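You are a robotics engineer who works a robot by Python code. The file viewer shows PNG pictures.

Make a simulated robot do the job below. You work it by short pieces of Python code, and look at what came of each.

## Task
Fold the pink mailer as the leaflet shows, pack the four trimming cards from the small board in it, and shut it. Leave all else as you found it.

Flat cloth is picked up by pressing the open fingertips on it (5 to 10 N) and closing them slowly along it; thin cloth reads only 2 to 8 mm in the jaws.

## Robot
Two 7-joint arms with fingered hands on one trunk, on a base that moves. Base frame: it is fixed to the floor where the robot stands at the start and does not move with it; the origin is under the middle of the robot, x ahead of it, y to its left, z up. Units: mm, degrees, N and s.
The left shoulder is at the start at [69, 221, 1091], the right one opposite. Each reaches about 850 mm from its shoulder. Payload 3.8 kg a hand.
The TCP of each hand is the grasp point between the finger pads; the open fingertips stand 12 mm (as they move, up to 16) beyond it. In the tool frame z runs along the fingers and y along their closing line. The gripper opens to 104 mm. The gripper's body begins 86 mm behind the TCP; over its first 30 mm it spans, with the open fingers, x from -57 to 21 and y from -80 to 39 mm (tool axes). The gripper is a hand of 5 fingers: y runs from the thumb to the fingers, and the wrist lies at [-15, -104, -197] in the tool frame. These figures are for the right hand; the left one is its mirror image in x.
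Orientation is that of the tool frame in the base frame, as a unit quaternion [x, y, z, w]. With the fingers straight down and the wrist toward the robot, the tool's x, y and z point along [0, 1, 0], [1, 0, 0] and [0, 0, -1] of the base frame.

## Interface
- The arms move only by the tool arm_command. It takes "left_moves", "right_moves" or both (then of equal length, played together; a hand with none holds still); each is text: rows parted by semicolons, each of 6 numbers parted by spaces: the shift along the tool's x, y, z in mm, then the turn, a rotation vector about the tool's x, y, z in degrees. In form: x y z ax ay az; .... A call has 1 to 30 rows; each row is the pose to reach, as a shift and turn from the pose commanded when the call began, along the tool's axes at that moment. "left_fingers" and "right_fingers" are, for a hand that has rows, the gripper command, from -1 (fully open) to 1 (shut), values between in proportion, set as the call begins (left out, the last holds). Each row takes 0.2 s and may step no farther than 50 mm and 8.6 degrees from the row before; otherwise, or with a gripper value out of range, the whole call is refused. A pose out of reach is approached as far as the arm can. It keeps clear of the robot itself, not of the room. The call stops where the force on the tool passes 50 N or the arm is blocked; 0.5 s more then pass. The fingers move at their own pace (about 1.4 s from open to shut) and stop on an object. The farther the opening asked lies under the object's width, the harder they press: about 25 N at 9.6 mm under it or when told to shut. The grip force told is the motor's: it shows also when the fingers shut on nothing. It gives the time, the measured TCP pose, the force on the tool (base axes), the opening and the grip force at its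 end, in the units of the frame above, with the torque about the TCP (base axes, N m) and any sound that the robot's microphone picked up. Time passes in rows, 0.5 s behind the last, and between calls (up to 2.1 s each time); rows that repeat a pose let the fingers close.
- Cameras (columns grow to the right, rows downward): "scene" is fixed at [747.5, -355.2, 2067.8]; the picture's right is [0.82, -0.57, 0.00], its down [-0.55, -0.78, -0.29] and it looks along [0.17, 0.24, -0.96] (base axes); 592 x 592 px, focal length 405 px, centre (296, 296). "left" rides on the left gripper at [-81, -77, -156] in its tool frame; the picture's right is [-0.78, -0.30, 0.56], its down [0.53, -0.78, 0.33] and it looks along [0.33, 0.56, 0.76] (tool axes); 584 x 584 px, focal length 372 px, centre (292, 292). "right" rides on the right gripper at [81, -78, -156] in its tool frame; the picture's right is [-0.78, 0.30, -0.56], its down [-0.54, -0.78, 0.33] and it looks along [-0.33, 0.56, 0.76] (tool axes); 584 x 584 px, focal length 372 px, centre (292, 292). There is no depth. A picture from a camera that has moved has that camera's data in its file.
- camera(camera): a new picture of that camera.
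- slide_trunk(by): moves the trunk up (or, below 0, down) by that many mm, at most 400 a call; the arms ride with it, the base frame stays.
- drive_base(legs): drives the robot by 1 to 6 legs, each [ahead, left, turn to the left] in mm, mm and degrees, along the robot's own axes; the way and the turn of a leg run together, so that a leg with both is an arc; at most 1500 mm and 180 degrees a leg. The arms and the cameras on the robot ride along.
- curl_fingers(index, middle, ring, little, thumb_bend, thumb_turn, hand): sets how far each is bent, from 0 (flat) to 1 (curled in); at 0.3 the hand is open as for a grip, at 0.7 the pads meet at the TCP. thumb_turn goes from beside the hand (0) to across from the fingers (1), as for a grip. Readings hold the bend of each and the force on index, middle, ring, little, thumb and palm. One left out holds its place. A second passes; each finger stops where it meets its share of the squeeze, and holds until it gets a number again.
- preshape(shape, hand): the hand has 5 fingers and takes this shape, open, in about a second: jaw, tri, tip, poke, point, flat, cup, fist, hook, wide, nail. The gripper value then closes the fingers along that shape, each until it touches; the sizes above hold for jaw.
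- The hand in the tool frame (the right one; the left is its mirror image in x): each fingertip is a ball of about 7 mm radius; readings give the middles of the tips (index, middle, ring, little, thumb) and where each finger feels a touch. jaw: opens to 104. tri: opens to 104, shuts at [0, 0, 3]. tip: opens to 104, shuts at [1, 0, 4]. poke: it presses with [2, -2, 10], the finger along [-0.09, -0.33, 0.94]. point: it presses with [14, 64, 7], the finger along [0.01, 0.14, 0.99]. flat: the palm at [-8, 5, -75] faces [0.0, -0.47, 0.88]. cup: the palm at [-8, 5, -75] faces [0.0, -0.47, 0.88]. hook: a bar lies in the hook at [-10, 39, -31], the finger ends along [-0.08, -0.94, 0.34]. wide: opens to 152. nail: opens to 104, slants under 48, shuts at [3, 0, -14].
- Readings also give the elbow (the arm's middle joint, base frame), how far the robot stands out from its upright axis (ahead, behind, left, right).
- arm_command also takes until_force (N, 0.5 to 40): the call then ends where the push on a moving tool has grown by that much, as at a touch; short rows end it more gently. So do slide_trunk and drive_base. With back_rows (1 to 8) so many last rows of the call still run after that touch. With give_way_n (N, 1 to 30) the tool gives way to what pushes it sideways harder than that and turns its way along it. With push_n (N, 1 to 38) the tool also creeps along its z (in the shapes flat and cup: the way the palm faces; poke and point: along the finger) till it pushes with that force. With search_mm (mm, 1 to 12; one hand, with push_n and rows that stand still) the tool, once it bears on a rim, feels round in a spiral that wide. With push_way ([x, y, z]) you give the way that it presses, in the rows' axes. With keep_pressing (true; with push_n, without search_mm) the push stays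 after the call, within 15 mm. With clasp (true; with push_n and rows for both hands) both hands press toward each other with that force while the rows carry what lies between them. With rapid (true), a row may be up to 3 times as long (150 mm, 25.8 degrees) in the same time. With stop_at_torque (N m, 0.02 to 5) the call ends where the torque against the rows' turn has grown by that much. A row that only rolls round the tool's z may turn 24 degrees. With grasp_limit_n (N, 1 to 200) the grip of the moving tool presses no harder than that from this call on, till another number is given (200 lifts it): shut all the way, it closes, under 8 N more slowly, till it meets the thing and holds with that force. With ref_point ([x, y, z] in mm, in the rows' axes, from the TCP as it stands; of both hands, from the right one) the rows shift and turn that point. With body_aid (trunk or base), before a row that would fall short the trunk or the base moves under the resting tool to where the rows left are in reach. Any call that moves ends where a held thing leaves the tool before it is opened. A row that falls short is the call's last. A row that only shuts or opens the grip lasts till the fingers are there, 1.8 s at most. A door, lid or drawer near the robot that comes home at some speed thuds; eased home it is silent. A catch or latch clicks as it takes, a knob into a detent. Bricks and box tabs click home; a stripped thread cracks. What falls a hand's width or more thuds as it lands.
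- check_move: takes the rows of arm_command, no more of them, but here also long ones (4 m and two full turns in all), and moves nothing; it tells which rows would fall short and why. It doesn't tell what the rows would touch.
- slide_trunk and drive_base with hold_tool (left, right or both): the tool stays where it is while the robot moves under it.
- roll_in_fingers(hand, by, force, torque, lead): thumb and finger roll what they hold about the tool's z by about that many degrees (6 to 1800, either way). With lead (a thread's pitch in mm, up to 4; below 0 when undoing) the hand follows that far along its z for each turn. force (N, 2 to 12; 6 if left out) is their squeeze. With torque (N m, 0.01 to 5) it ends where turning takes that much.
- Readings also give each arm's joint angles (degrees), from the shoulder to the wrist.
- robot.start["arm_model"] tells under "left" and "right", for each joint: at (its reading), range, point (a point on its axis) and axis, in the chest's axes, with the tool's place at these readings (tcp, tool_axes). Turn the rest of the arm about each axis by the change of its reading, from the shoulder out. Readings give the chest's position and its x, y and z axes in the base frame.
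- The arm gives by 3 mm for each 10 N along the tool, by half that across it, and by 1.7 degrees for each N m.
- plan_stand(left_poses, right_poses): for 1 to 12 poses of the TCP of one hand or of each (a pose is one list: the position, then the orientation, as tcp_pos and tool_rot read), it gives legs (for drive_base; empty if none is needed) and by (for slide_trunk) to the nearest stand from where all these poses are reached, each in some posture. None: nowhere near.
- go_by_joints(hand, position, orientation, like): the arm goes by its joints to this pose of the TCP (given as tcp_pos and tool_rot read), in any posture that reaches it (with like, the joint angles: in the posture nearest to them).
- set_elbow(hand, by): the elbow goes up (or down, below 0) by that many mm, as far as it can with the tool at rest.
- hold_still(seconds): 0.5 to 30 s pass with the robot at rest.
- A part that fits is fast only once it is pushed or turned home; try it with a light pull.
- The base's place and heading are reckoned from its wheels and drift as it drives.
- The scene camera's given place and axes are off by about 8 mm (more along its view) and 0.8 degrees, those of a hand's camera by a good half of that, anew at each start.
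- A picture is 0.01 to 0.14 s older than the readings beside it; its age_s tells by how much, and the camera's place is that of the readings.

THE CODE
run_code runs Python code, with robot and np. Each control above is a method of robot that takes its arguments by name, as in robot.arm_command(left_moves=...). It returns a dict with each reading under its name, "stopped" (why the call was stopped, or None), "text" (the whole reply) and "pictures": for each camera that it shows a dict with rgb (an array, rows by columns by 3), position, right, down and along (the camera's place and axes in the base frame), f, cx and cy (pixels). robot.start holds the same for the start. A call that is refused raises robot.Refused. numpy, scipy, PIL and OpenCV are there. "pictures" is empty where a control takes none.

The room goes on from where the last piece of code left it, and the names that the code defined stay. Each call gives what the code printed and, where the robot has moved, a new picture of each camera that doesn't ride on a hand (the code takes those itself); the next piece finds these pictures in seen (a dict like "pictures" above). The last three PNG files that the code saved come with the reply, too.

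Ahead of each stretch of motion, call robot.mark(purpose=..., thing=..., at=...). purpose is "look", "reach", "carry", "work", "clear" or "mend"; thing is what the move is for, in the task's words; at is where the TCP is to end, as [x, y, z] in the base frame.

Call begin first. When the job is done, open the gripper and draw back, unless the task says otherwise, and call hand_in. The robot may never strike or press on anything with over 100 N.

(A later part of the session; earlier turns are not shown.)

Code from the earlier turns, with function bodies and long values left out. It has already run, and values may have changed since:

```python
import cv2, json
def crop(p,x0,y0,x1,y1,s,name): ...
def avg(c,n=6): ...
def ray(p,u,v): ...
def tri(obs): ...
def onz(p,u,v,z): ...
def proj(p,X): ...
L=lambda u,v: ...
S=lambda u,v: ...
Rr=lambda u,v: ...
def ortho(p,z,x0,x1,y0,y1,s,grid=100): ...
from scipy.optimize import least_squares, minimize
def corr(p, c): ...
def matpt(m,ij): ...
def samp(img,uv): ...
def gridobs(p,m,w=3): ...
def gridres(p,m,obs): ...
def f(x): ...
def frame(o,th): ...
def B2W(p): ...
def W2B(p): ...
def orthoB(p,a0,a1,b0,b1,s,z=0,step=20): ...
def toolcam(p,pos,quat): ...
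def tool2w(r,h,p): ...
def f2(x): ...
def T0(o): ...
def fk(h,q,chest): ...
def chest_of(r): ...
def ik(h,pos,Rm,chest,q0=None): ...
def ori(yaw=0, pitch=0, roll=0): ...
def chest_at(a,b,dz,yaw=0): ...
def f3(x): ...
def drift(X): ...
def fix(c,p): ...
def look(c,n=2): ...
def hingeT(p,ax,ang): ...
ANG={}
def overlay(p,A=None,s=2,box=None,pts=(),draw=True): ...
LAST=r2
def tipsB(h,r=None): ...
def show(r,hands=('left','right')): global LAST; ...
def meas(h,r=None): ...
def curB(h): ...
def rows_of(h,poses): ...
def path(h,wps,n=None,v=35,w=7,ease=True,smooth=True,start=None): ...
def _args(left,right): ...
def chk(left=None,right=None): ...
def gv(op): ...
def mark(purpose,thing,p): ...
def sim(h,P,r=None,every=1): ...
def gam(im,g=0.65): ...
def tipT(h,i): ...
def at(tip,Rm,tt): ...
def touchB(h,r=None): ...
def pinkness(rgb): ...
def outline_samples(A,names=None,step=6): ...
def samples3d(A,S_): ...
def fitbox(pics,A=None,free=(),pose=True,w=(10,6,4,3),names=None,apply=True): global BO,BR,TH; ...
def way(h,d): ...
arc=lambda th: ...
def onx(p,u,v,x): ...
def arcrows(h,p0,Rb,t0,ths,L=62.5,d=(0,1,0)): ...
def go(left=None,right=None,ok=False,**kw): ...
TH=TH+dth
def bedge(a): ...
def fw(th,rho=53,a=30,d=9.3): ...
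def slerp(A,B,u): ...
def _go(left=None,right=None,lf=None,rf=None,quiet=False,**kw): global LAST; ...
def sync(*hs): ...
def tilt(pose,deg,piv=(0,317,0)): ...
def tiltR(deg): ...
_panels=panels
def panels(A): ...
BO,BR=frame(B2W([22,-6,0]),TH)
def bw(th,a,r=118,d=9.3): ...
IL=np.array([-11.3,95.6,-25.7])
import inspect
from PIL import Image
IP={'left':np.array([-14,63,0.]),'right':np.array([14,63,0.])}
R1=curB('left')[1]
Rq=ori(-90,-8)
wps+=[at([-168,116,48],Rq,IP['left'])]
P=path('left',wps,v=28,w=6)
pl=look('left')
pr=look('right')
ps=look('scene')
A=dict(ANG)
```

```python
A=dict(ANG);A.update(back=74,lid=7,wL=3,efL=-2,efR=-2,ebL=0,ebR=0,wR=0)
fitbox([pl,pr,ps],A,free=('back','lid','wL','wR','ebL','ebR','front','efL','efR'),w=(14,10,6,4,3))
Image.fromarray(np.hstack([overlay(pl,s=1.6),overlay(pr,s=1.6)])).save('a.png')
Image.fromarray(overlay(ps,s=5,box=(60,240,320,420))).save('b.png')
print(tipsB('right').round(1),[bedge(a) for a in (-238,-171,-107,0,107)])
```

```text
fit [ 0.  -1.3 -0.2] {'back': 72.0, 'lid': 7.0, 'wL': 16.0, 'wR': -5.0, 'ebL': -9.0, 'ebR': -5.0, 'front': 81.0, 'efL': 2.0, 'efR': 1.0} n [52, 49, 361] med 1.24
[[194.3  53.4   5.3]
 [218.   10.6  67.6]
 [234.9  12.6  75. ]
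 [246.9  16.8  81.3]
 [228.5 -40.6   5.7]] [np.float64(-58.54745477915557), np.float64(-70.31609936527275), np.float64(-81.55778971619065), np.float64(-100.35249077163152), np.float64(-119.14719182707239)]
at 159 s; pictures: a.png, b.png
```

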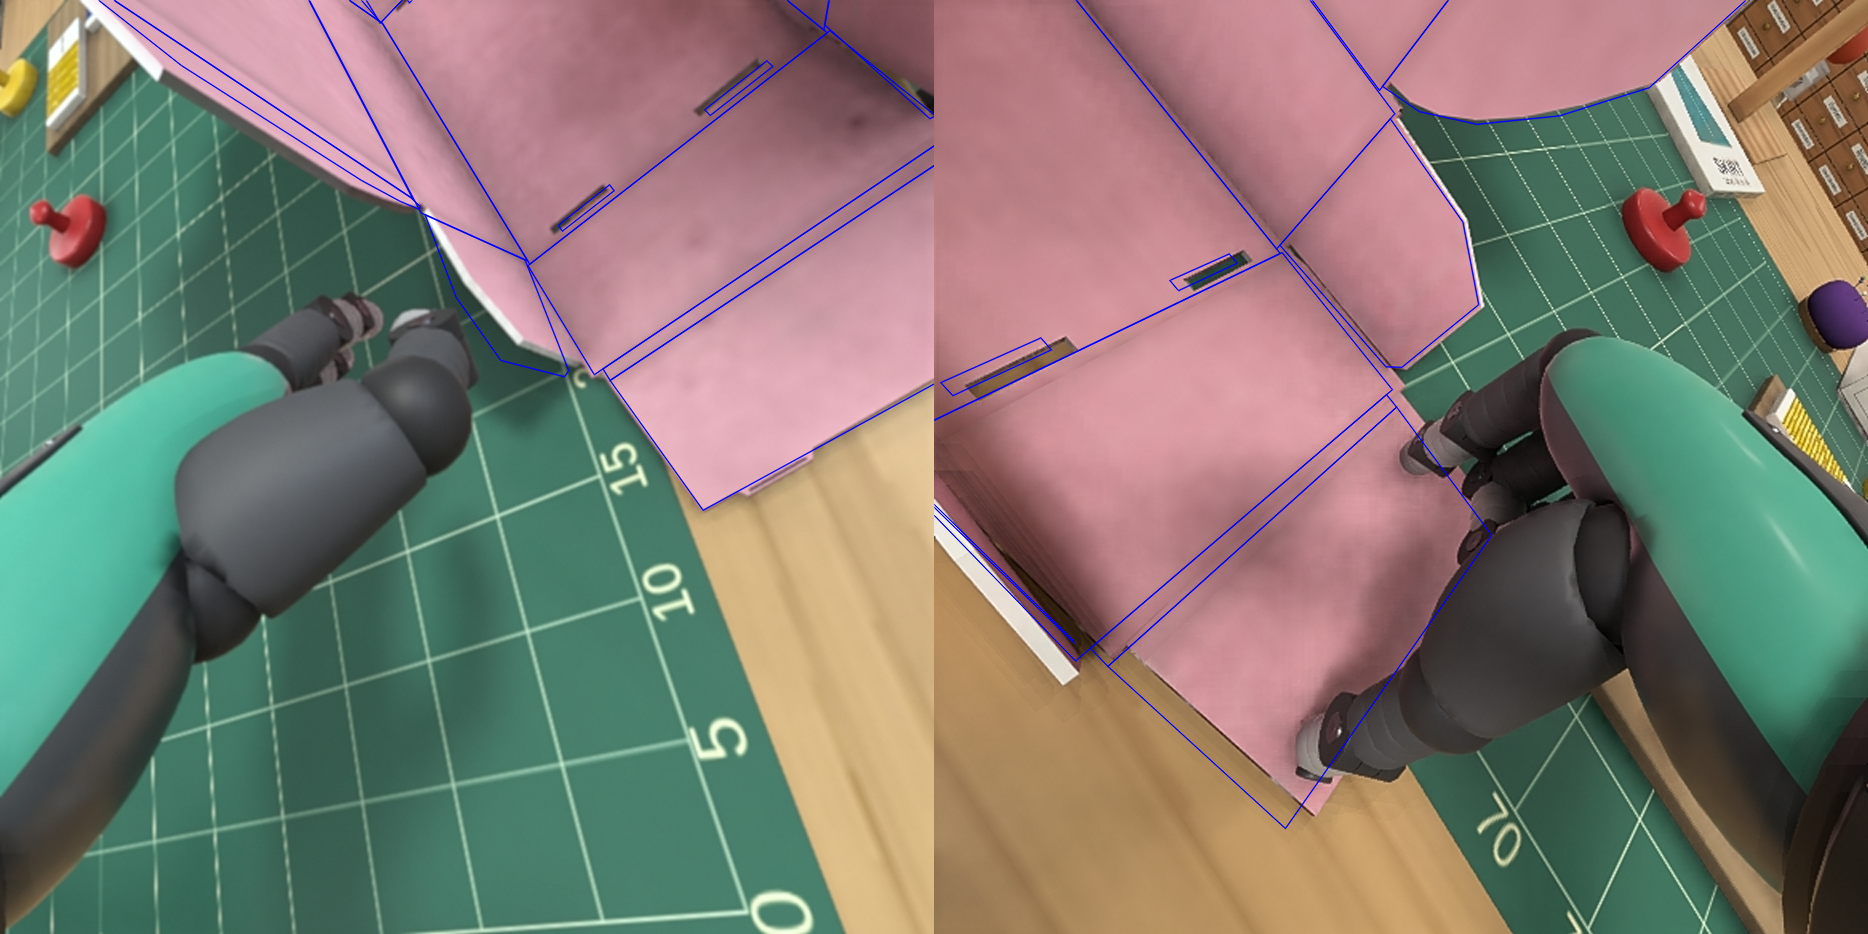

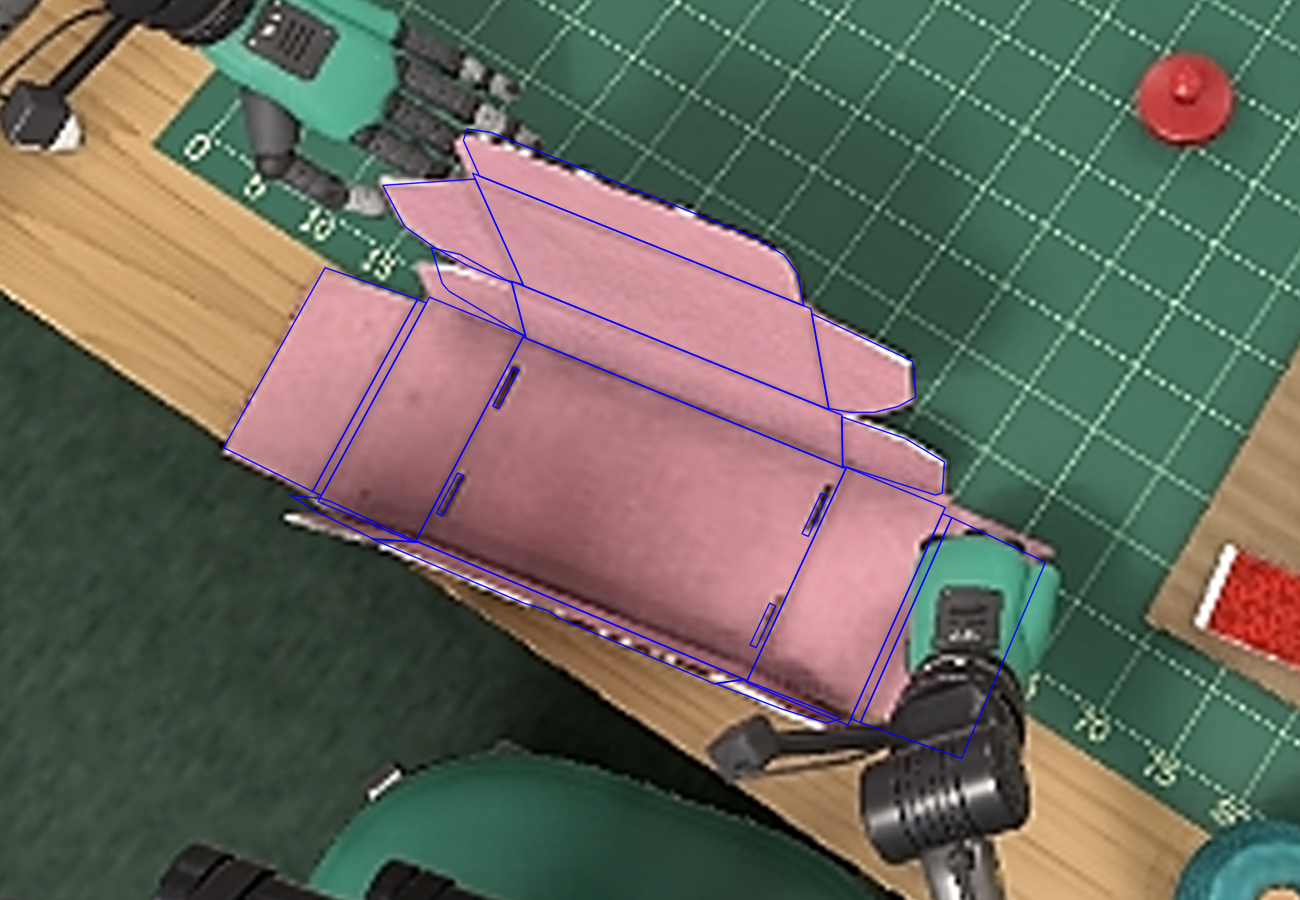

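```python
def fitlm(obs,apply=True):
    # obs: (pic, (u,v), box point)
    global BO,BR,TH
    def res(x):
        o,Rm=frame(B2W([x[0],x[1],0]),TH+x[2]);out=[]
        for p,uv,X in obs:
            W=o+Rm@np.array(X,float);d=(W-p['position'])@p['along']
            out+=list((proj(p,W)[0]-np.array(uv))*d/p['f']*(0.4 if p['f']>400 else 1))
        return np.array(out)
    s=least_squares(res,np.zeros(3),loss='soft_l1');x=s.x
    print('lm',x.round(1),'res mm',s.fun.reshape(-1,2).round(1).tolist())
    if apply:
        o=B2W([x[0],x[1],0]);TH=TH+x[2];BO,BR=frame(o,TH)
L=lambda u,v:(u/1.6,v/1.6);Rr=lambda u,v:((u-934)/1.6,v/1.6)
obs=[(pl,L(581,209),(-101.7,35,-1)),(pl,L(729,87),(-101.7,-35,-1)),(pl,L(703,510),(-238.5,60.5,0)),
     (pr,Rr(1217,272),(101.7,35,-1)),(pr,Rr(1022,365),(101.7,-35,-1)),(pr,Rr(1313,813),(238.5,-60.5,0))]
for p,uv,X in obs: print(X, W2B(onz(p,np.array(uv),BO[2]+X[2])).round(1))
fitlm(obs)
A=dict(ANG);A.update(back=73,lid=7,wL=14,efL=-8,efR=-3,ebL=0,ebR=0,wR=0)
fitbox([pl,pr,ps],A,free=('back','lid','wL','wR','ebR','front','efR'),pose=False,w=(6,4,3))
Image.fromarray(np.hstack([overlay(pl,s=1.6),overlay(pr,s=1.6)])).save('a.png')
Image.fromarray(overlay(ps,s=5,box=(60,240,320,420))).save('b.png')
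```

```text
Traceback (most recent call last):
  File "code80", line 17, in <module>
    for p,uv,X in obs: print(X, W2B(onz(p,np.array(uv),BO[2]+X[2])).round(1))
                                    ~~~^^^^^^^^^^^^^^^^^^^^^^^^^^^
TypeError: onz() missing 1 required positional argument: 'z'
at 159 s; pictures: none, as the robot has not moved
```

```python
for p,uv,X in obs: print(X, W2B(onz(p,uv[0],uv[1],BO[2]+X[2])).round(1))
fitlm(obs)
A=dict(ANG);A.update(back=73,lid=7,wL=14,efL=-8,efR=-3,ebL=0,ebR=0,wR=0)
fitbox([pl,pr,ps],A,free=('back','lid','wL','wR','ebR','front','efR'),pose=False,w=(6,4,3))
Image.fromarray(np.hstack([overlay(pl,s=1.6),overlay(pr,s=1.6)])).save('a.png')
Image.fromarray(overlay(ps,s=5,box=(60,240,320,420))).save('b.png')
```

```text
(-101.7, 35, -1) [-99.9  36.6  -1. ]
(-101.7, -35, -1) [-97.7 -33.6  -1. ]
(-238.5, 60.5, 0) [-238.6   60.4    0. ]
(101.7, 35, -1) [103.3  39.6  -1. ]
(101.7, -35, -1) [103.8 -30.3  -1. ]
(238.5, -60.5, 0) [242.6 -53.3   0. ]
lm [2.2 3.2 0.9] res mm [[0.1, 0.1], [0.5, 0.8], [-0.2, -1.4], [0.1, -0.1], [0.4, 0.4], [-0.8, -0.4]]
fit [ 0.  0. -0.] {'back': 74.0, 'lid': 7.0, 'wL': 13.0, 'wR': 1.0, 'ebR': 0.0, 'front': 78.0, 'efR': -4.0} n [60, 51, 364] med 1.26
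at 159 s; pictures: a.png, b.png
```

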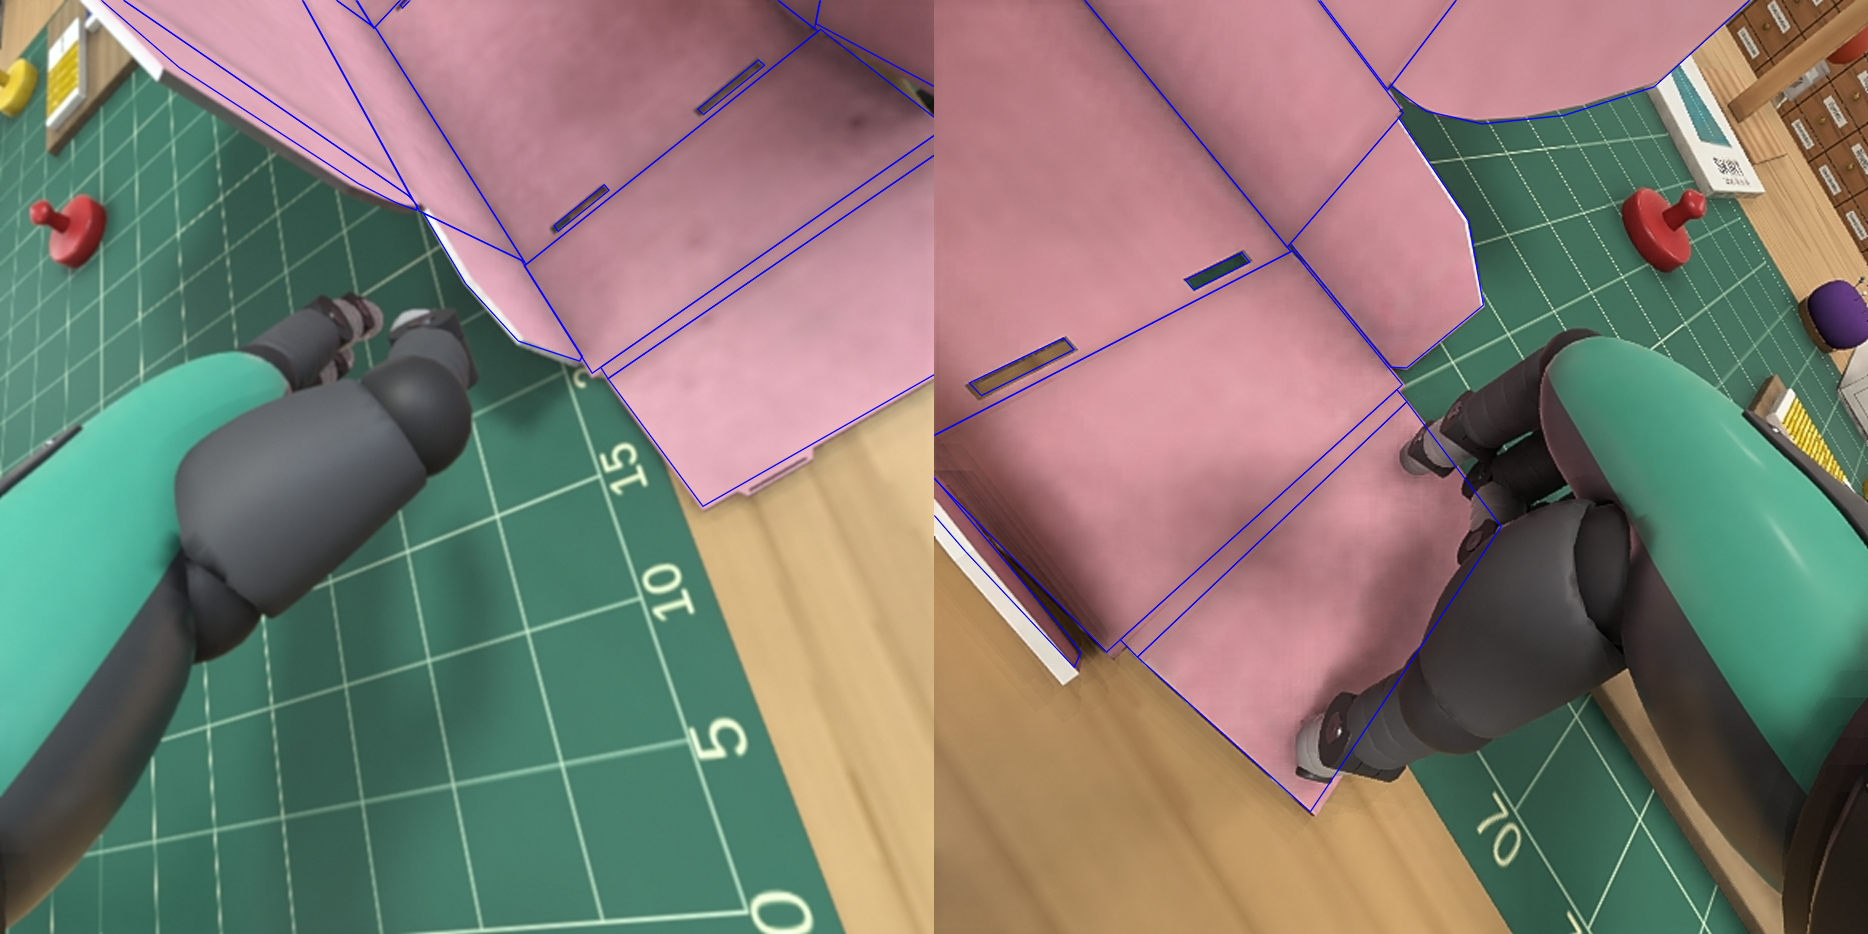

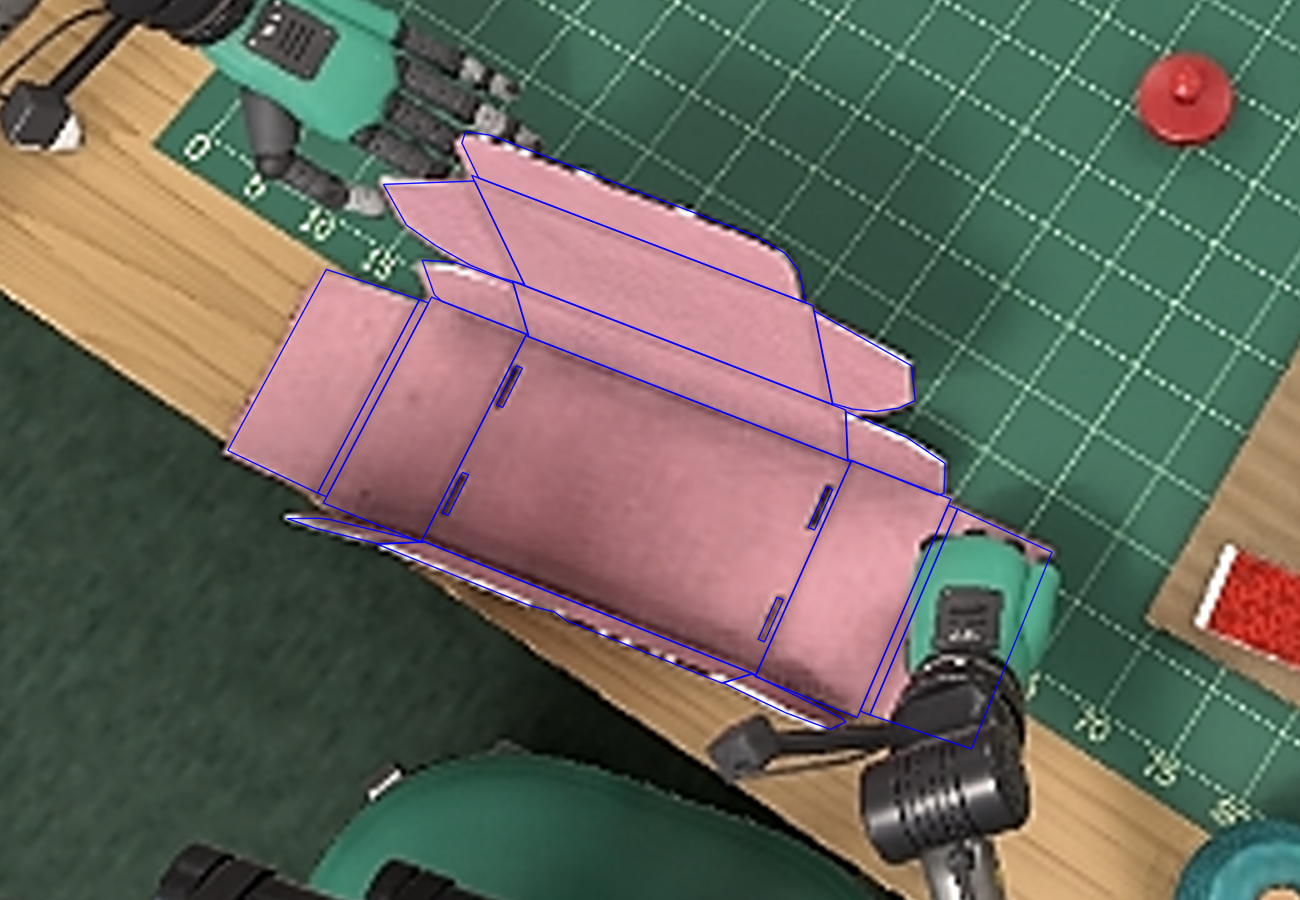

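```python
r=robot.preshape(shape='point',hand='left');show(r,['left'])
print(r['left_fingertips'],r.get('left_bends'),[k for k in r.keys()])
print(tipsB('left').round(1))
pl=look('left');pr=look('right');ps=look('scene')
Image.fromarray(np.hstack([overlay(pl,s=1.6),overlay(pr,s=1.6)])).save('a.png')
Image.fromarray(overlay(ps,s=5,box=(60,220,320,420),draw=False)).save('b.png')
```

```text
t 159.9 stopped: None
  > right_touch: [[0.4, 47.6, 9.9], -, -, -, [0.8, -59.4, 8.8]]
 left: tcp [-232.6  131.    53.6] ypr [-90.   -9.    0.3] F [-0.5 -0.5 -0.6] open 0.1 ff [0.1, 0.0, 0.0, 0.1, 0.1, 0.0] elbow [-407. -163.  232.] q [ 56.  31. -46.  72.  79. -87. -66.]
[[-15.3, 66.6, -2.1], [9.7, -7.8, -52.1], [23.8, -11.4, -56.8], [37.0, -10.3, -62.5], [-17.8, 31.8, -27.8]] None ['stopped', 'text', 'time_s', 'left_tcp_pos', 'left_tool_rot', 'left_wrist_force', 'left_wrist_torque', 'left_opening', 'left_gripper_force', 'left_shape', 'left_bend', 'left_finger forces', 'left_fingertips', 'left_joint angles', 'left_elbow', 'right_tcp_pos', 'right_tool_rot', 'right_wrist_force', 'right_still pressing with', 'right_wrist_torque', 'right_opening', 'right_gripper_force', 'right_shape', 'right_bend', 'right_finger forces', 'right_fingertips', 'right_touch', 'right_joint angles', 'right_elbow', 'trunk travel left (down, up)', 'robot x, y, heading', 'stands out', 'chest position', 'chest axes', 'pictures']
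[[-166.5  115.7   45.2]
 [-232.2  140.5  106.3]
 [-235.   154.5  111.6]
 [-233.   167.7  117.1]
 [-196.9  113.1   76. ]]
at 160 s; pictures: scene, a.png, b.png
```

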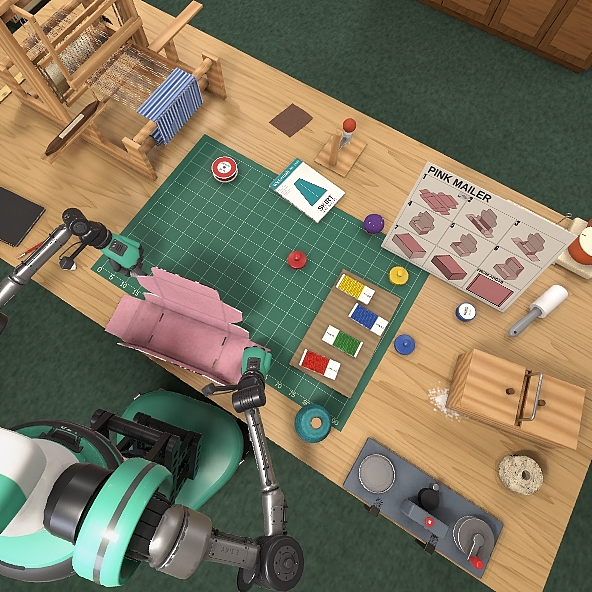

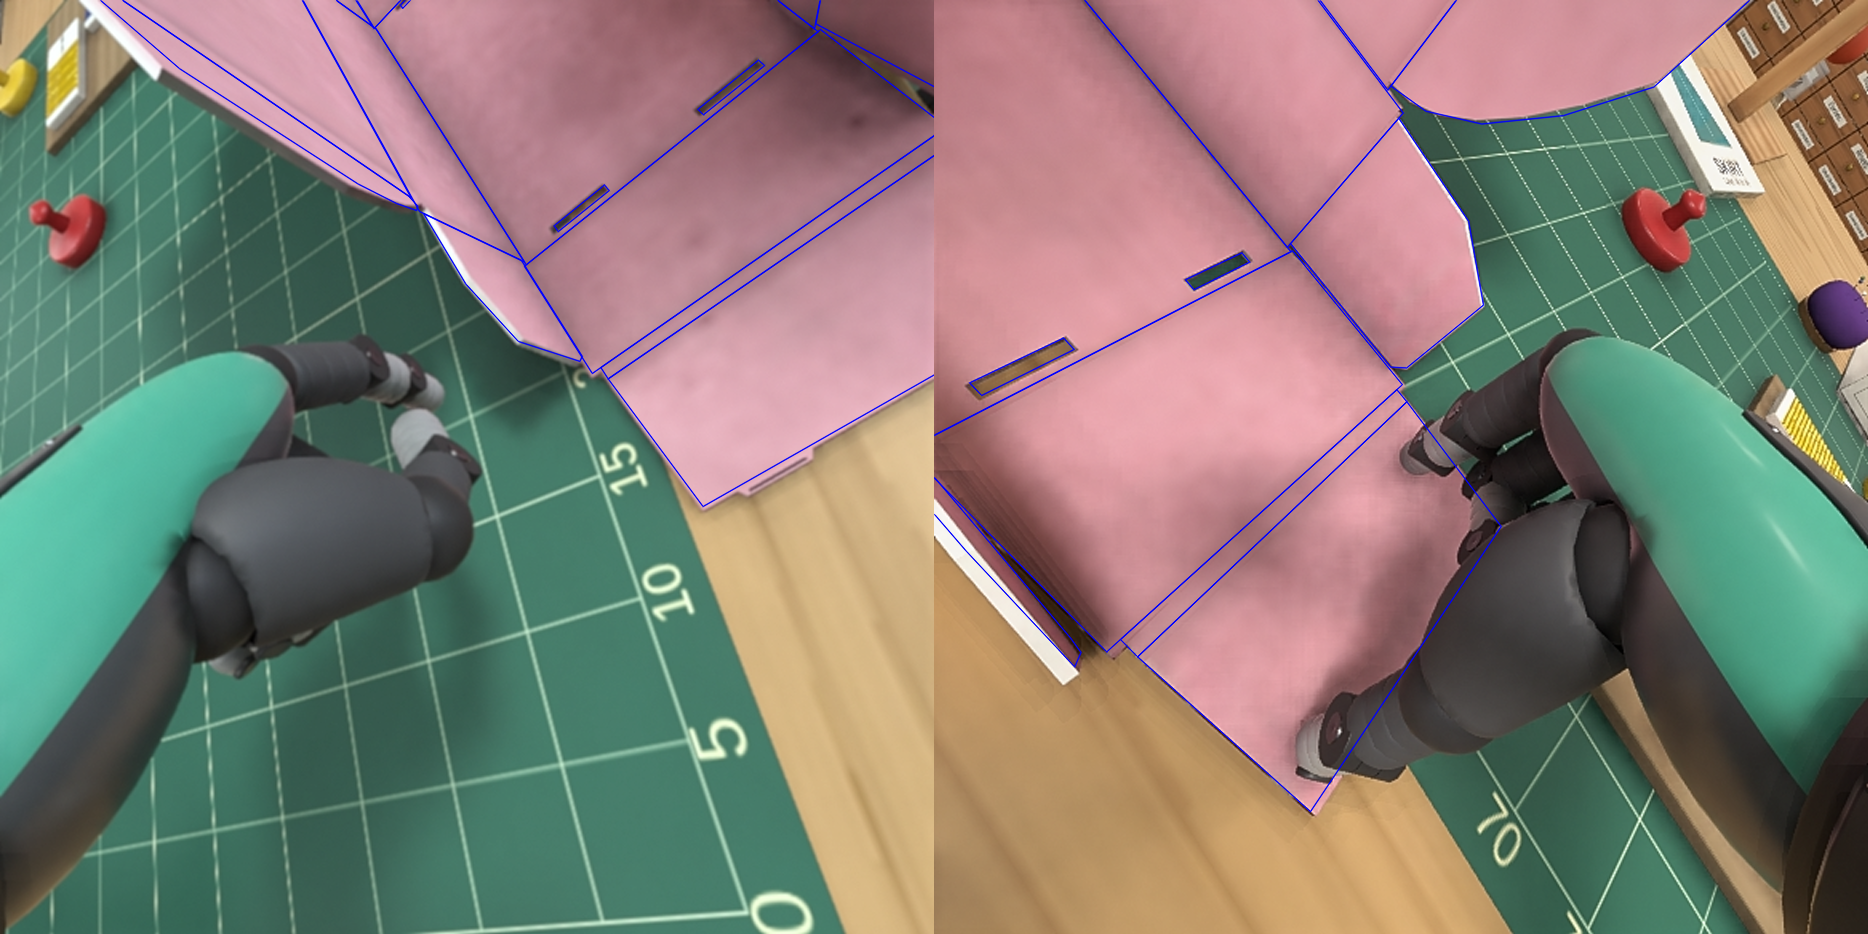

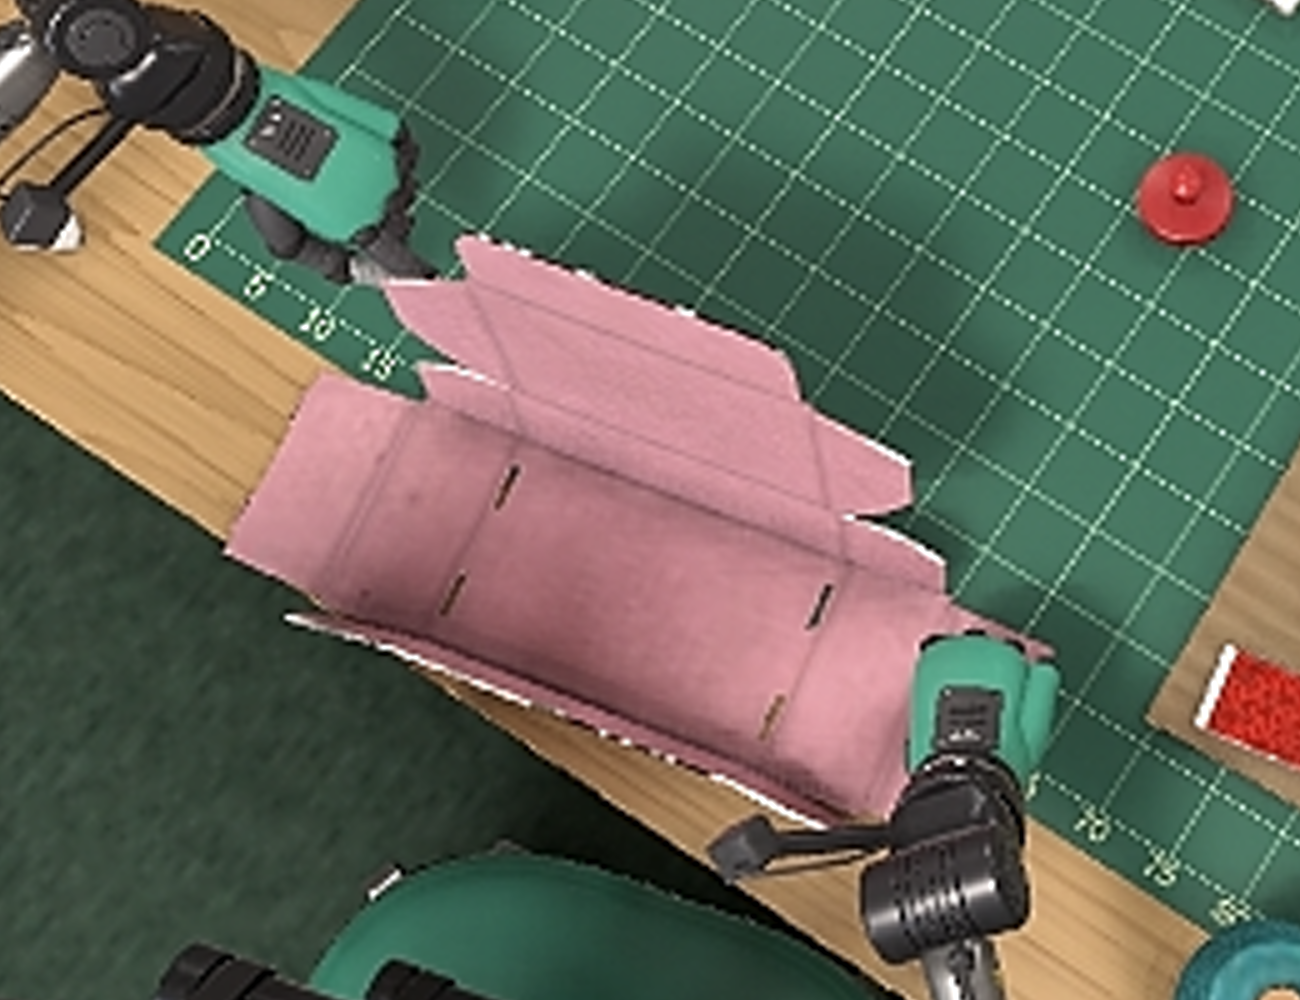

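```python
IP={'left':np.array([-15,66,-2.]),'right':np.array([15,66,-2.])}
def chain(nm,pts):
    o=[]
    for (p,r),(q,s) in zip(pts[:-1],pts[1:]):
        n=max(1,int(np.linalg.norm(np.subtract(p,q))/7))
        for k in range(n): u=k/n;o.append((nm,np.array(p)*(1-u)+np.array(q)*u,r*(1-u)+s*u))
    o.append((nm+'T',np.array(pts[-1][0],float),pts[-1][1]));return o
# right-hand coordinates
BODY=chain('palm',[((8,14,-85),16),((0,-25,-115),22),((-15,-104,-197),40)])+chain('palm',[((-40,14,-88),17),((-32,-25,-115),22),((-15,-104,-197),40)])+chain('palm',[((-16,18,-85),18),((-15,-25,-112),26)])+chain('cam',[((-15,-104,-197),10),((81,-78,-156),12),((86,-86,-168),26)])
def curled(ks): 
    o=[]
    for k in ks:
        x=[-10,-28,-45][k];dz=[0,-3,-10][k]
        o+=chain('curl',[((x,26,-72+dz),12),((x+1,20,-32+dz),10),((x+3,-3,-35+dz),9),(([-10,-24,-37][k],-9,-53+dz),7)])
    return o
HM={'point':BODY+curled((0,1,2))+chain('idx',[((10,24,-72),12),((13,55,-42),10),((14.5,63,-20),8),((15,66,-2),7)])+chain('th',[((15,-35,-85),17),((18,-22,-42),13),((18,5,-22),10),((18,32,-28),8)])}
def poly_dist(X,Pn):
    n=np.cross(Pn[1]-Pn[0],Pn[2]-Pn[1]);n/=np.linalg.norm(n);e1=(Pn[1]-Pn[0]);e1/=np.linalg.norm(e1);e2=np.cross(n,e1)
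    Q=np.c_[(Pn-Pn[0])@e1,(Pn-Pn[0])@e2].astype(np.float32);Y=X-Pn[0];dn=Y@n
    d2=np.array([max(0,-cv2.pointPolygonTest(Q,(float(y@e1),float(y@e2)),True)) for y in Y])
    return np.hypot(dn,d2)
def clear(h,P,As=None,shape='point',lim=12,skip=()):
    M=HM[shape] if isinstance(shape,str) else shape;T=np.array([m[1] for m in M])*([1,1,1] if h=='right' else [-1,1,1]);rr=np.array([m[2] for m in M])
    for i,(p,Rm) in enumerate(P):
        A=ANG if As is None else As[i] if isinstance(As,list) else As
        X=p+T@Rm.T;o=[]
        for n,Pn in panels(A).items():
            if n.startswith('slot') or n in skip: continue
            d=poly_dist(X,Pn)-rr-1;k=d.argmin()
            if d[k]<lim:o.append(f'{n}:{M[k][0]} {d[k]:.0f}')
        k=(X[:,2]-rr).argmin()
        print(i+1,np.round(p),f'low {M[k][0]} {X[k,2]-rr[k]:.0f}',o)
def earpt(s,fb,phi,th,rho=46,h=38,d=9.3):
    t=np.radians(th);f=np.radians(phi);g=1 if fb=='b' else -1
    u=np.array([0,g*np.cos(t),np.sin(t)]);n=np.array([0,-g*np.sin(t),np.cos(t)]);x=np.array([s,0,0.])
    e=x*np.cos(f)+n*np.sin(f);m=-x*np.sin(f)+n*np.cos(f)
    return np.array([s*105,g*67,0])+h*u+rho*e-d*m
sync('left')
phis=[-8,15,40,65,90,115,135,152,168];yaws=[-90,-84,-75,-64,-52,-40,-30,-24,-20];pit=[-8,-8,-9,-10,-11,-12,-12,-12,-12]
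wps=[];As=[]
for f,y,pt in zip(phis,yaws,pit):
    th=74+(6*np.cos(np.radians(f)) if f>0 else 0)
    wps.append(at(earpt(-1,'b',f,th),ori(y,pt),IP['left']));As.append(dict(ANG,back=th,ebL=max(f,0)))
clear('left',wps,As)
P=path('left',wps,v=26,w=6.5);print(len(P));chk(P,None);sim('left',P,every=3)
```

```text
1 [-215.  107.   39.] low idxT 25 ['ebL:idx 2']
2 [-219.   79.   45.] low idxT 31 ['ebL:idx -2']
3 [-213.   50.   50.] low idxT 35 ['ebL:idx -1']
4 [-198.   24.   55.] low idxT 39 ['ebL:idx -0']
5 [-175.    5.   60.] low idxT 42 ['ebL:idx 1']
6 [-147.   -4.   62.] low idxT 44 ['ebL:idxT 1']
7 [-125.   -5.   61.] low idxT 42 ['ebL:idxT 1']
8 [-109.   -0.   58.] low idxT 39 ['ebL:idxT 1']
9 [-98.   8.  54.] low idxT 35 ['back:idxT 11', 'ebL:idxT 1']
14
check: every row is in reach
left fingertips at the last pose, as now bent (base frame): [[664.0, 107.0, 925.0], [598.0, 116.0, 990.0], [593.0, 129.0, 995.0], [592.0, 143.0, 1000.0], [637.0, 97.0, 958.0]]
1 [-219.  118.   42.] 0.0 [ 53.  32. -46.  75.  79. -86. -64.] elbow [-412. -173.  222.] d 528
4 [-217.   62.   48.] 0.0 [ 44.  42. -43.  96.  76. -81. -45.] elbow [-454. -220.  210.] d 458
7 [-191.   16.   57.] 0.0 [ 37.  46. -43. 114.  64. -79. -14.] elbow [-469. -247.  204.] d 389
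10 [-148.   -4.   62.] 0.0 [ 36.  40. -46. 121.  49. -85.  14.] elbow [-446. -240.  185.] d 359
13 [-111.   -1.   58.] 0.0 [ 37.  32. -50. 120.  36. -91.  33.] elbow [-409. -224.  166.] d 364
14 [-98.   8.  54.] 0.0 [ 38.  28. -51. 117.  33. -93.  37.] elbow [-393. -216.  162.] d 376
at 160 s; pictures: scene
```

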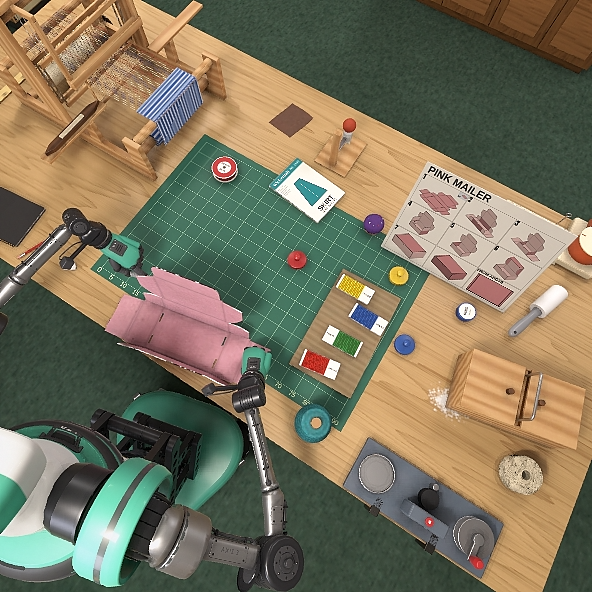

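```python
mark('work','back left ear',P[-1][0])
r=go(P,None)
print(tipsB('left')[0].round(1),touchB('left'),r['left_wrist_torque'])
pl=look('left');pr=look('right');ps=look('scene')
A=dict(ANG,back=68,ebL=165)
Image.fromarray(np.hstack([overlay(pl,A,s=1.6),overlay(pr,A,s=1.6)])).save('a.png')
Image.fromarray(overlay(ps,A,s=5,box=(60,220,320,420))).save('b.png')
```

```text
t 163.2 stopped: None
  > left joints allow a turn about the tool's z of: [200.0, -40.0]
  > left_touch: [[-10.4, 67.8, 5.2], -, -, -, -]
  > right_touch: [[1.1, 48.5, 10.3], -, -, -, [1.2, -59.5, 9.6]]
 left: tcp [-96.5   7.   53.8] ypr [-20.1 -12.3  -0. ] F [-0.2 -0.5  0. ] open 96.1 ff [0.7, 0.1, 0.1, 0.0, 0.0, 0.0] elbow [-397. -208.  175.] q [ 40.  29. -53. 117.  34. -92.  38.]
[-62.2  58.7  40.4] [[-64.4, 64.6, 34.3], None, None, None, None] [-0.01, -0.01, -0.01]
at 163 s; pictures: scene, a.png, b.png
```

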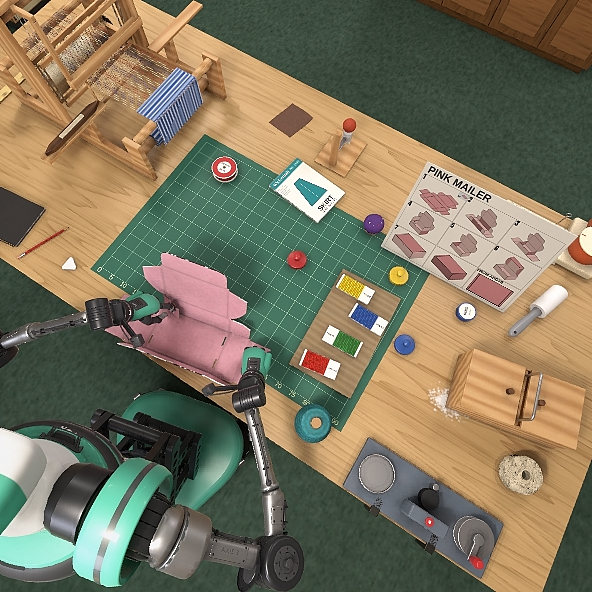

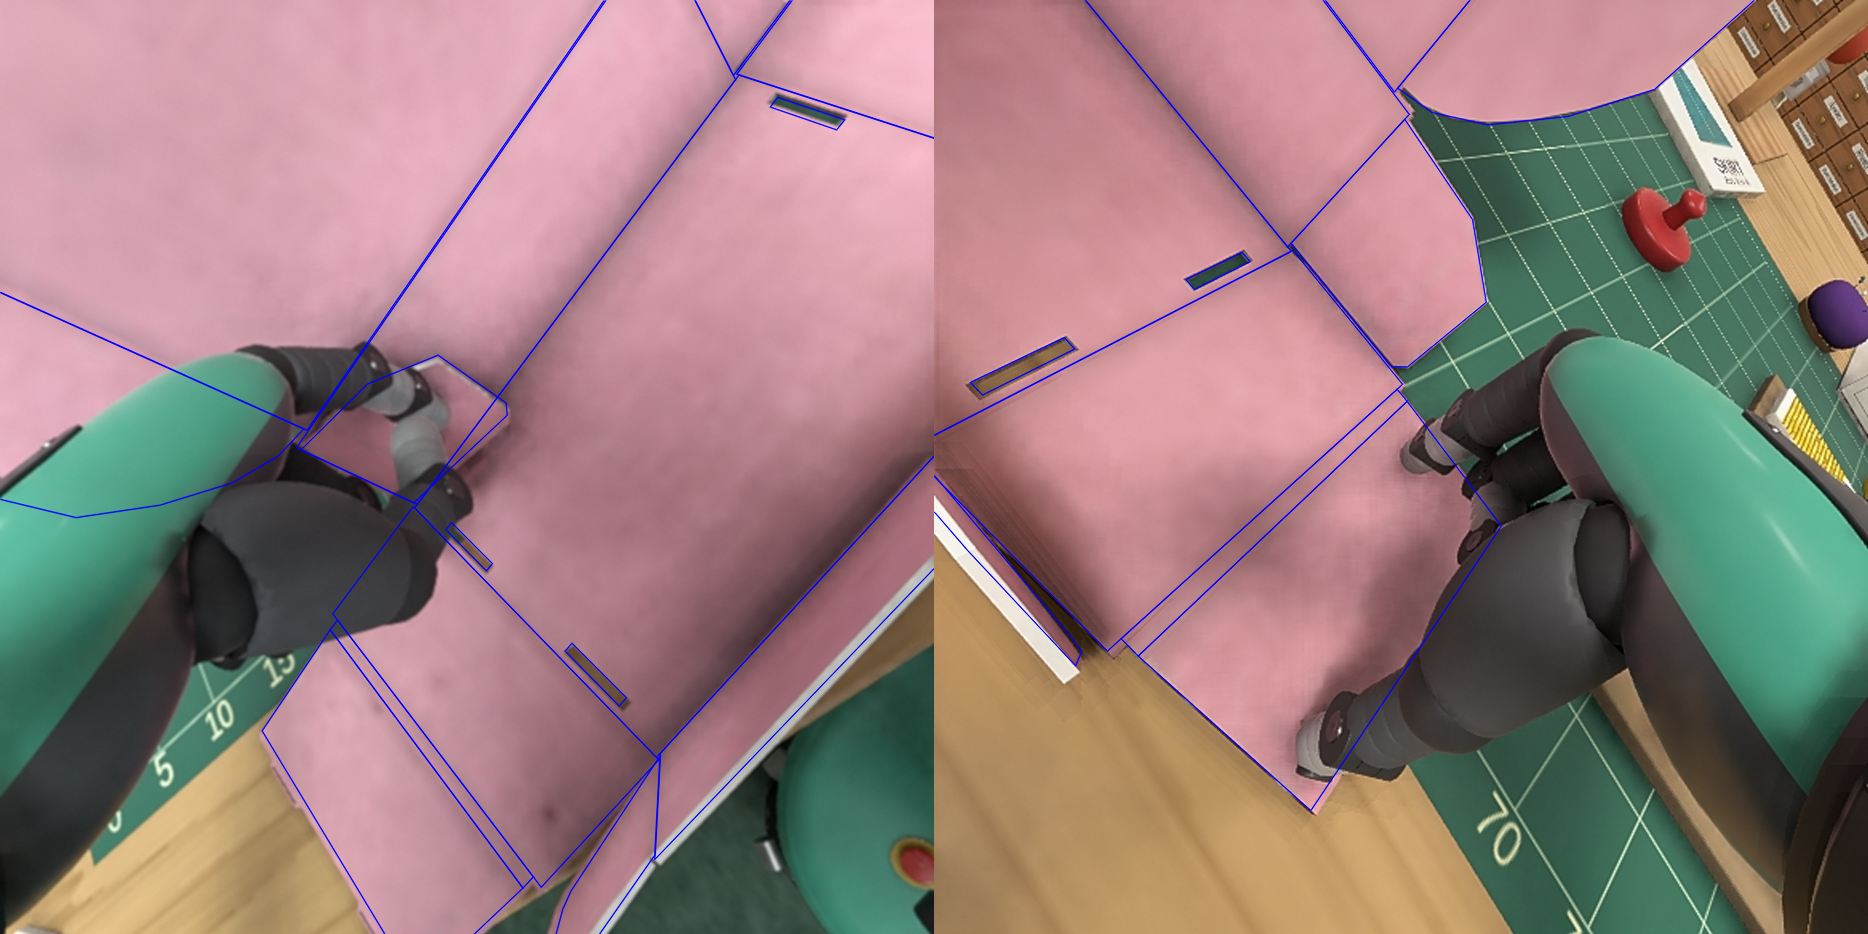

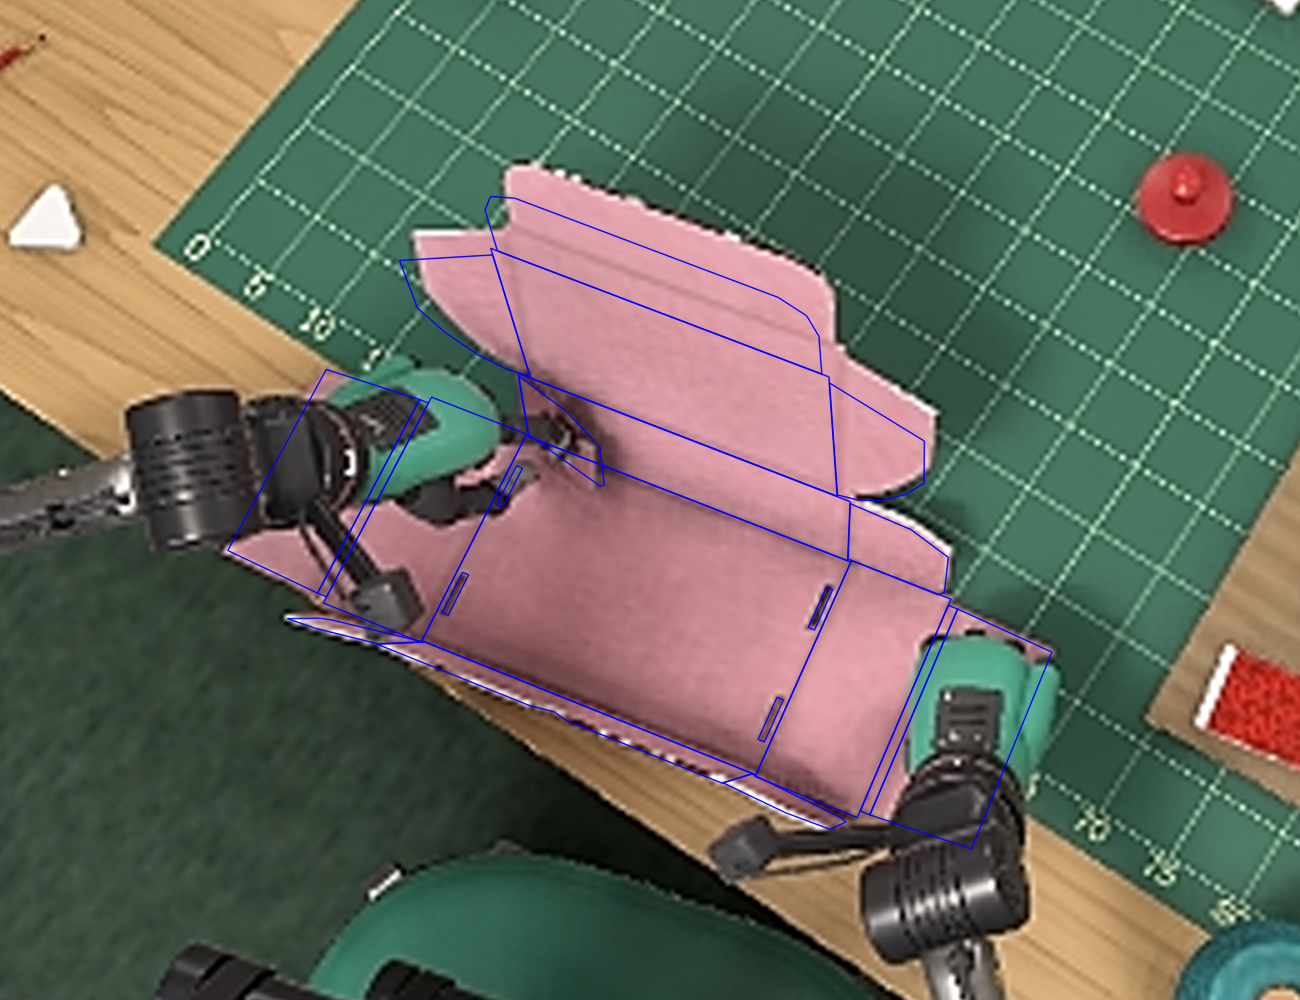

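```python
print(LAST['left_fingertips'],LAST['left_bend'],LAST['left_shape'])
IPL=IP['left']
wps=[at(earpt(-1,'b',140,70,47,42),ori(-28,-13),IPL),at(earpt(-1,'b',105,73,50,50),ori(-40,-14),IPL),
     at([-138,0,74],ori(-54,-16),IPL),at([-153,-60,80],ori(-68,-18),IPL),at([-156,-100,72],ori(-76,-19),IPL),at(earpt(-1,'f',-20,79,47,42),ori(-80,-20),IPL)]
P=path('left',wps,v=32,w=6.5);print(len(P))
clear('left',P,dict(ANG,ebL=90))
chk(P,None);sim('left',P,every=3)
phis=[0,25,50,75,100,125,148,168];wps2=[];As=[]
for f,y in zip(phis,[-80,-80,-80,-80,-80,-80,-80,-80]):
    th=79+7*np.cos(np.radians(f))
    wps2.append(at(earpt(-1,'f',f,th),ori(y,-20),IPL));As.append(dict(ANG,front=th,efL=f,ebL=90))
clear('left',wps2,As)
```

```text
[[-14.5, 61.8, 0.3], [9.7, -7.6, -57.5], [24.0, -9.9, -61.9], [36.8, -9.5, -66.8], [-17.9, 30.6, -26.3]] [0.3, 1.0, 1.0, 1.0, 0.99, 0.87] point
12
1 [-109.   -0.   60.] low idxT 41 []
2 [-121.   -4.   66.] low idxT 46 []
3 [-136.   -5.   71.] low idxT 51 ['ebL:idx 9']
4 [-153.   -7.   76.] low idxT 55 ['ebL:idxT -3']
5 [-173.  -11.   82.] low idxT 60 ['ebL:idxT 5']
6 [-193.  -21.   88.] low idxT 66 []
7 [-205.  -35.   93.] low idxT 69 []
8 [-214.  -55.   97.] low idxT 73 []
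9 [-218.  -75.   98.] low idxT 73 []
10 [-221.  -98.   94.] low idxT 68 []
11 [-219. -100.   82.] low idxT 55 []
12 [-210.  -95.   57.] low idxT 29 ['efL:idx 5']
check: every row is in reach
left fingertips at the last pose, as now bent (base frame): [[478.0, 92.0, 920.0], [466.0, 140.0, 998.0], [475.0, 151.0, 1003.0], [486.0, 159.0, 1008.0], [462.0, 103.0, 956.0]]
1 [-109.   -0.   60.] 0.0 [ 39.  32. -52. 119.  38. -91.  34.] elbow [-411. -217.  173.] d 366
4 [-153.   -7.   76.] 0.0 [ 40.  41. -47. 121.  51. -88.  16.] elbow [-447. -230.  194.] d 358
7 [-205.  -35.   93.] 0.0 [ 38.  51. -41. 125.  66. -88.  -4.] elbow [-487. -256.  221.] d 340
10 [-221.  -98.   94.] 0.0 [ 33.  60. -40. 135.  73. -87. -16.] elbow [-514. -288.  242.] d 293
12 [-210.  -95.   57.] 0.0 [ 33.  56. -45. 132.  68. -86. -22.] elbow [-502. -282.  224.] d 310
1 [-215.  -75.   58.] low idxT 30 ['efL:idx -2']
2 [-215.  -55.   59.] low idxT 32 ['efL:idx -3']
3 [-206.  -38.   62.] low idxT 34 ['efL:idx -4']
4 [-190.  -28.   65.] low idxT 37 ['efL:idx -3']
5 [-171.  -25.   68.] low idxT 40 ['efL:idx -1']
6 [-151.  -31.   69.] low idxT 41 ['efL:idx 1']
7 [-135.  -43.   66.] low idxT 39 ['efL:idxT 1']
8 [-126.  -57.   63.] low idxT 35 ['front:idxT 11', 'efL:idxT 1']
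at 163 s; pictures: scene
```

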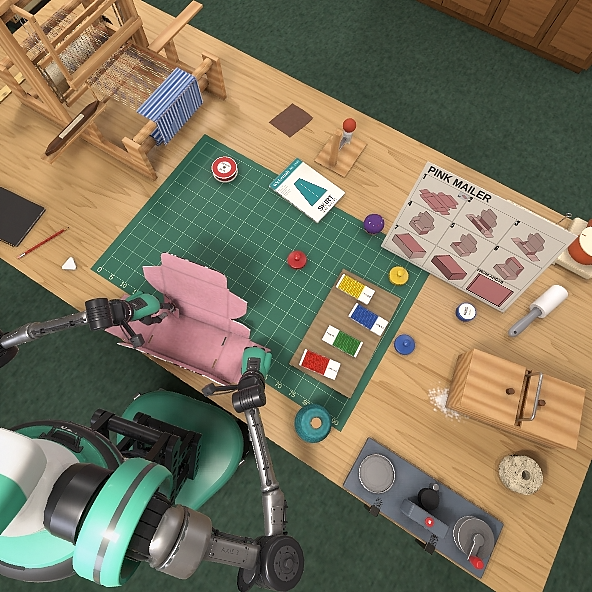

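```python
IP={'left':np.array([-14.5,63,0.]),'right':np.array([14.5,63,0.])};IPL=IP['left'];IPR=IP['right']
wps=[at(earpt(-1,'b',140,70,47,42),ori(-28,-13),IPL),at(earpt(-1,'b',100,73,50,50),ori(-40,-14),IPL),
     at([-140,2,72],ori(-54,-15),IPL),at([-153,-60,80],ori(-68,-16),IPL),at([-156,-102,72],ori(-76,-16),IPL),at(earpt(-1,'f',-27,79,47,42),ori(-80,-15),IPL)]
P=path('left',wps,v=30,w=6.5);print(len(P))
mark('reach','front left ear',P[-1][0])
r=go(P,None)
pl=look('left');pr=look('right');ps=look('scene')
A=dict(ANG,ebL=90)
Image.fromarray(np.hstack([overlay(pl,A,s=1.6),overlay(pr,A,s=1.6)])).save('a.png')
Image.fromarray(overlay(ps,A,s=5,box=(60,220,320,420))).save('b.png')
```

```text
12
t 166.9 stopped: None
  > left joints allow a turn about the tool's z of: [180.0, -30.0]
  > right_touch: [[1.2, 48.8, 10.1], -, -, -, [1.1, -60.4, 8.9]]
 left: tcp [-206.3  -99.6   53.1] ypr [-80.3 -15.3  -0.2] F [-0.1  0.1  0.6] open 0.0 ff [0.1, 0.0, 0.1, 0.0, 0.0, 0.0] elbow [-510. -293.  230.] q [ 30.  60. -44. 132.  71. -80. -24.]
at 167 s; pictures: scene, a.png, b.png
```

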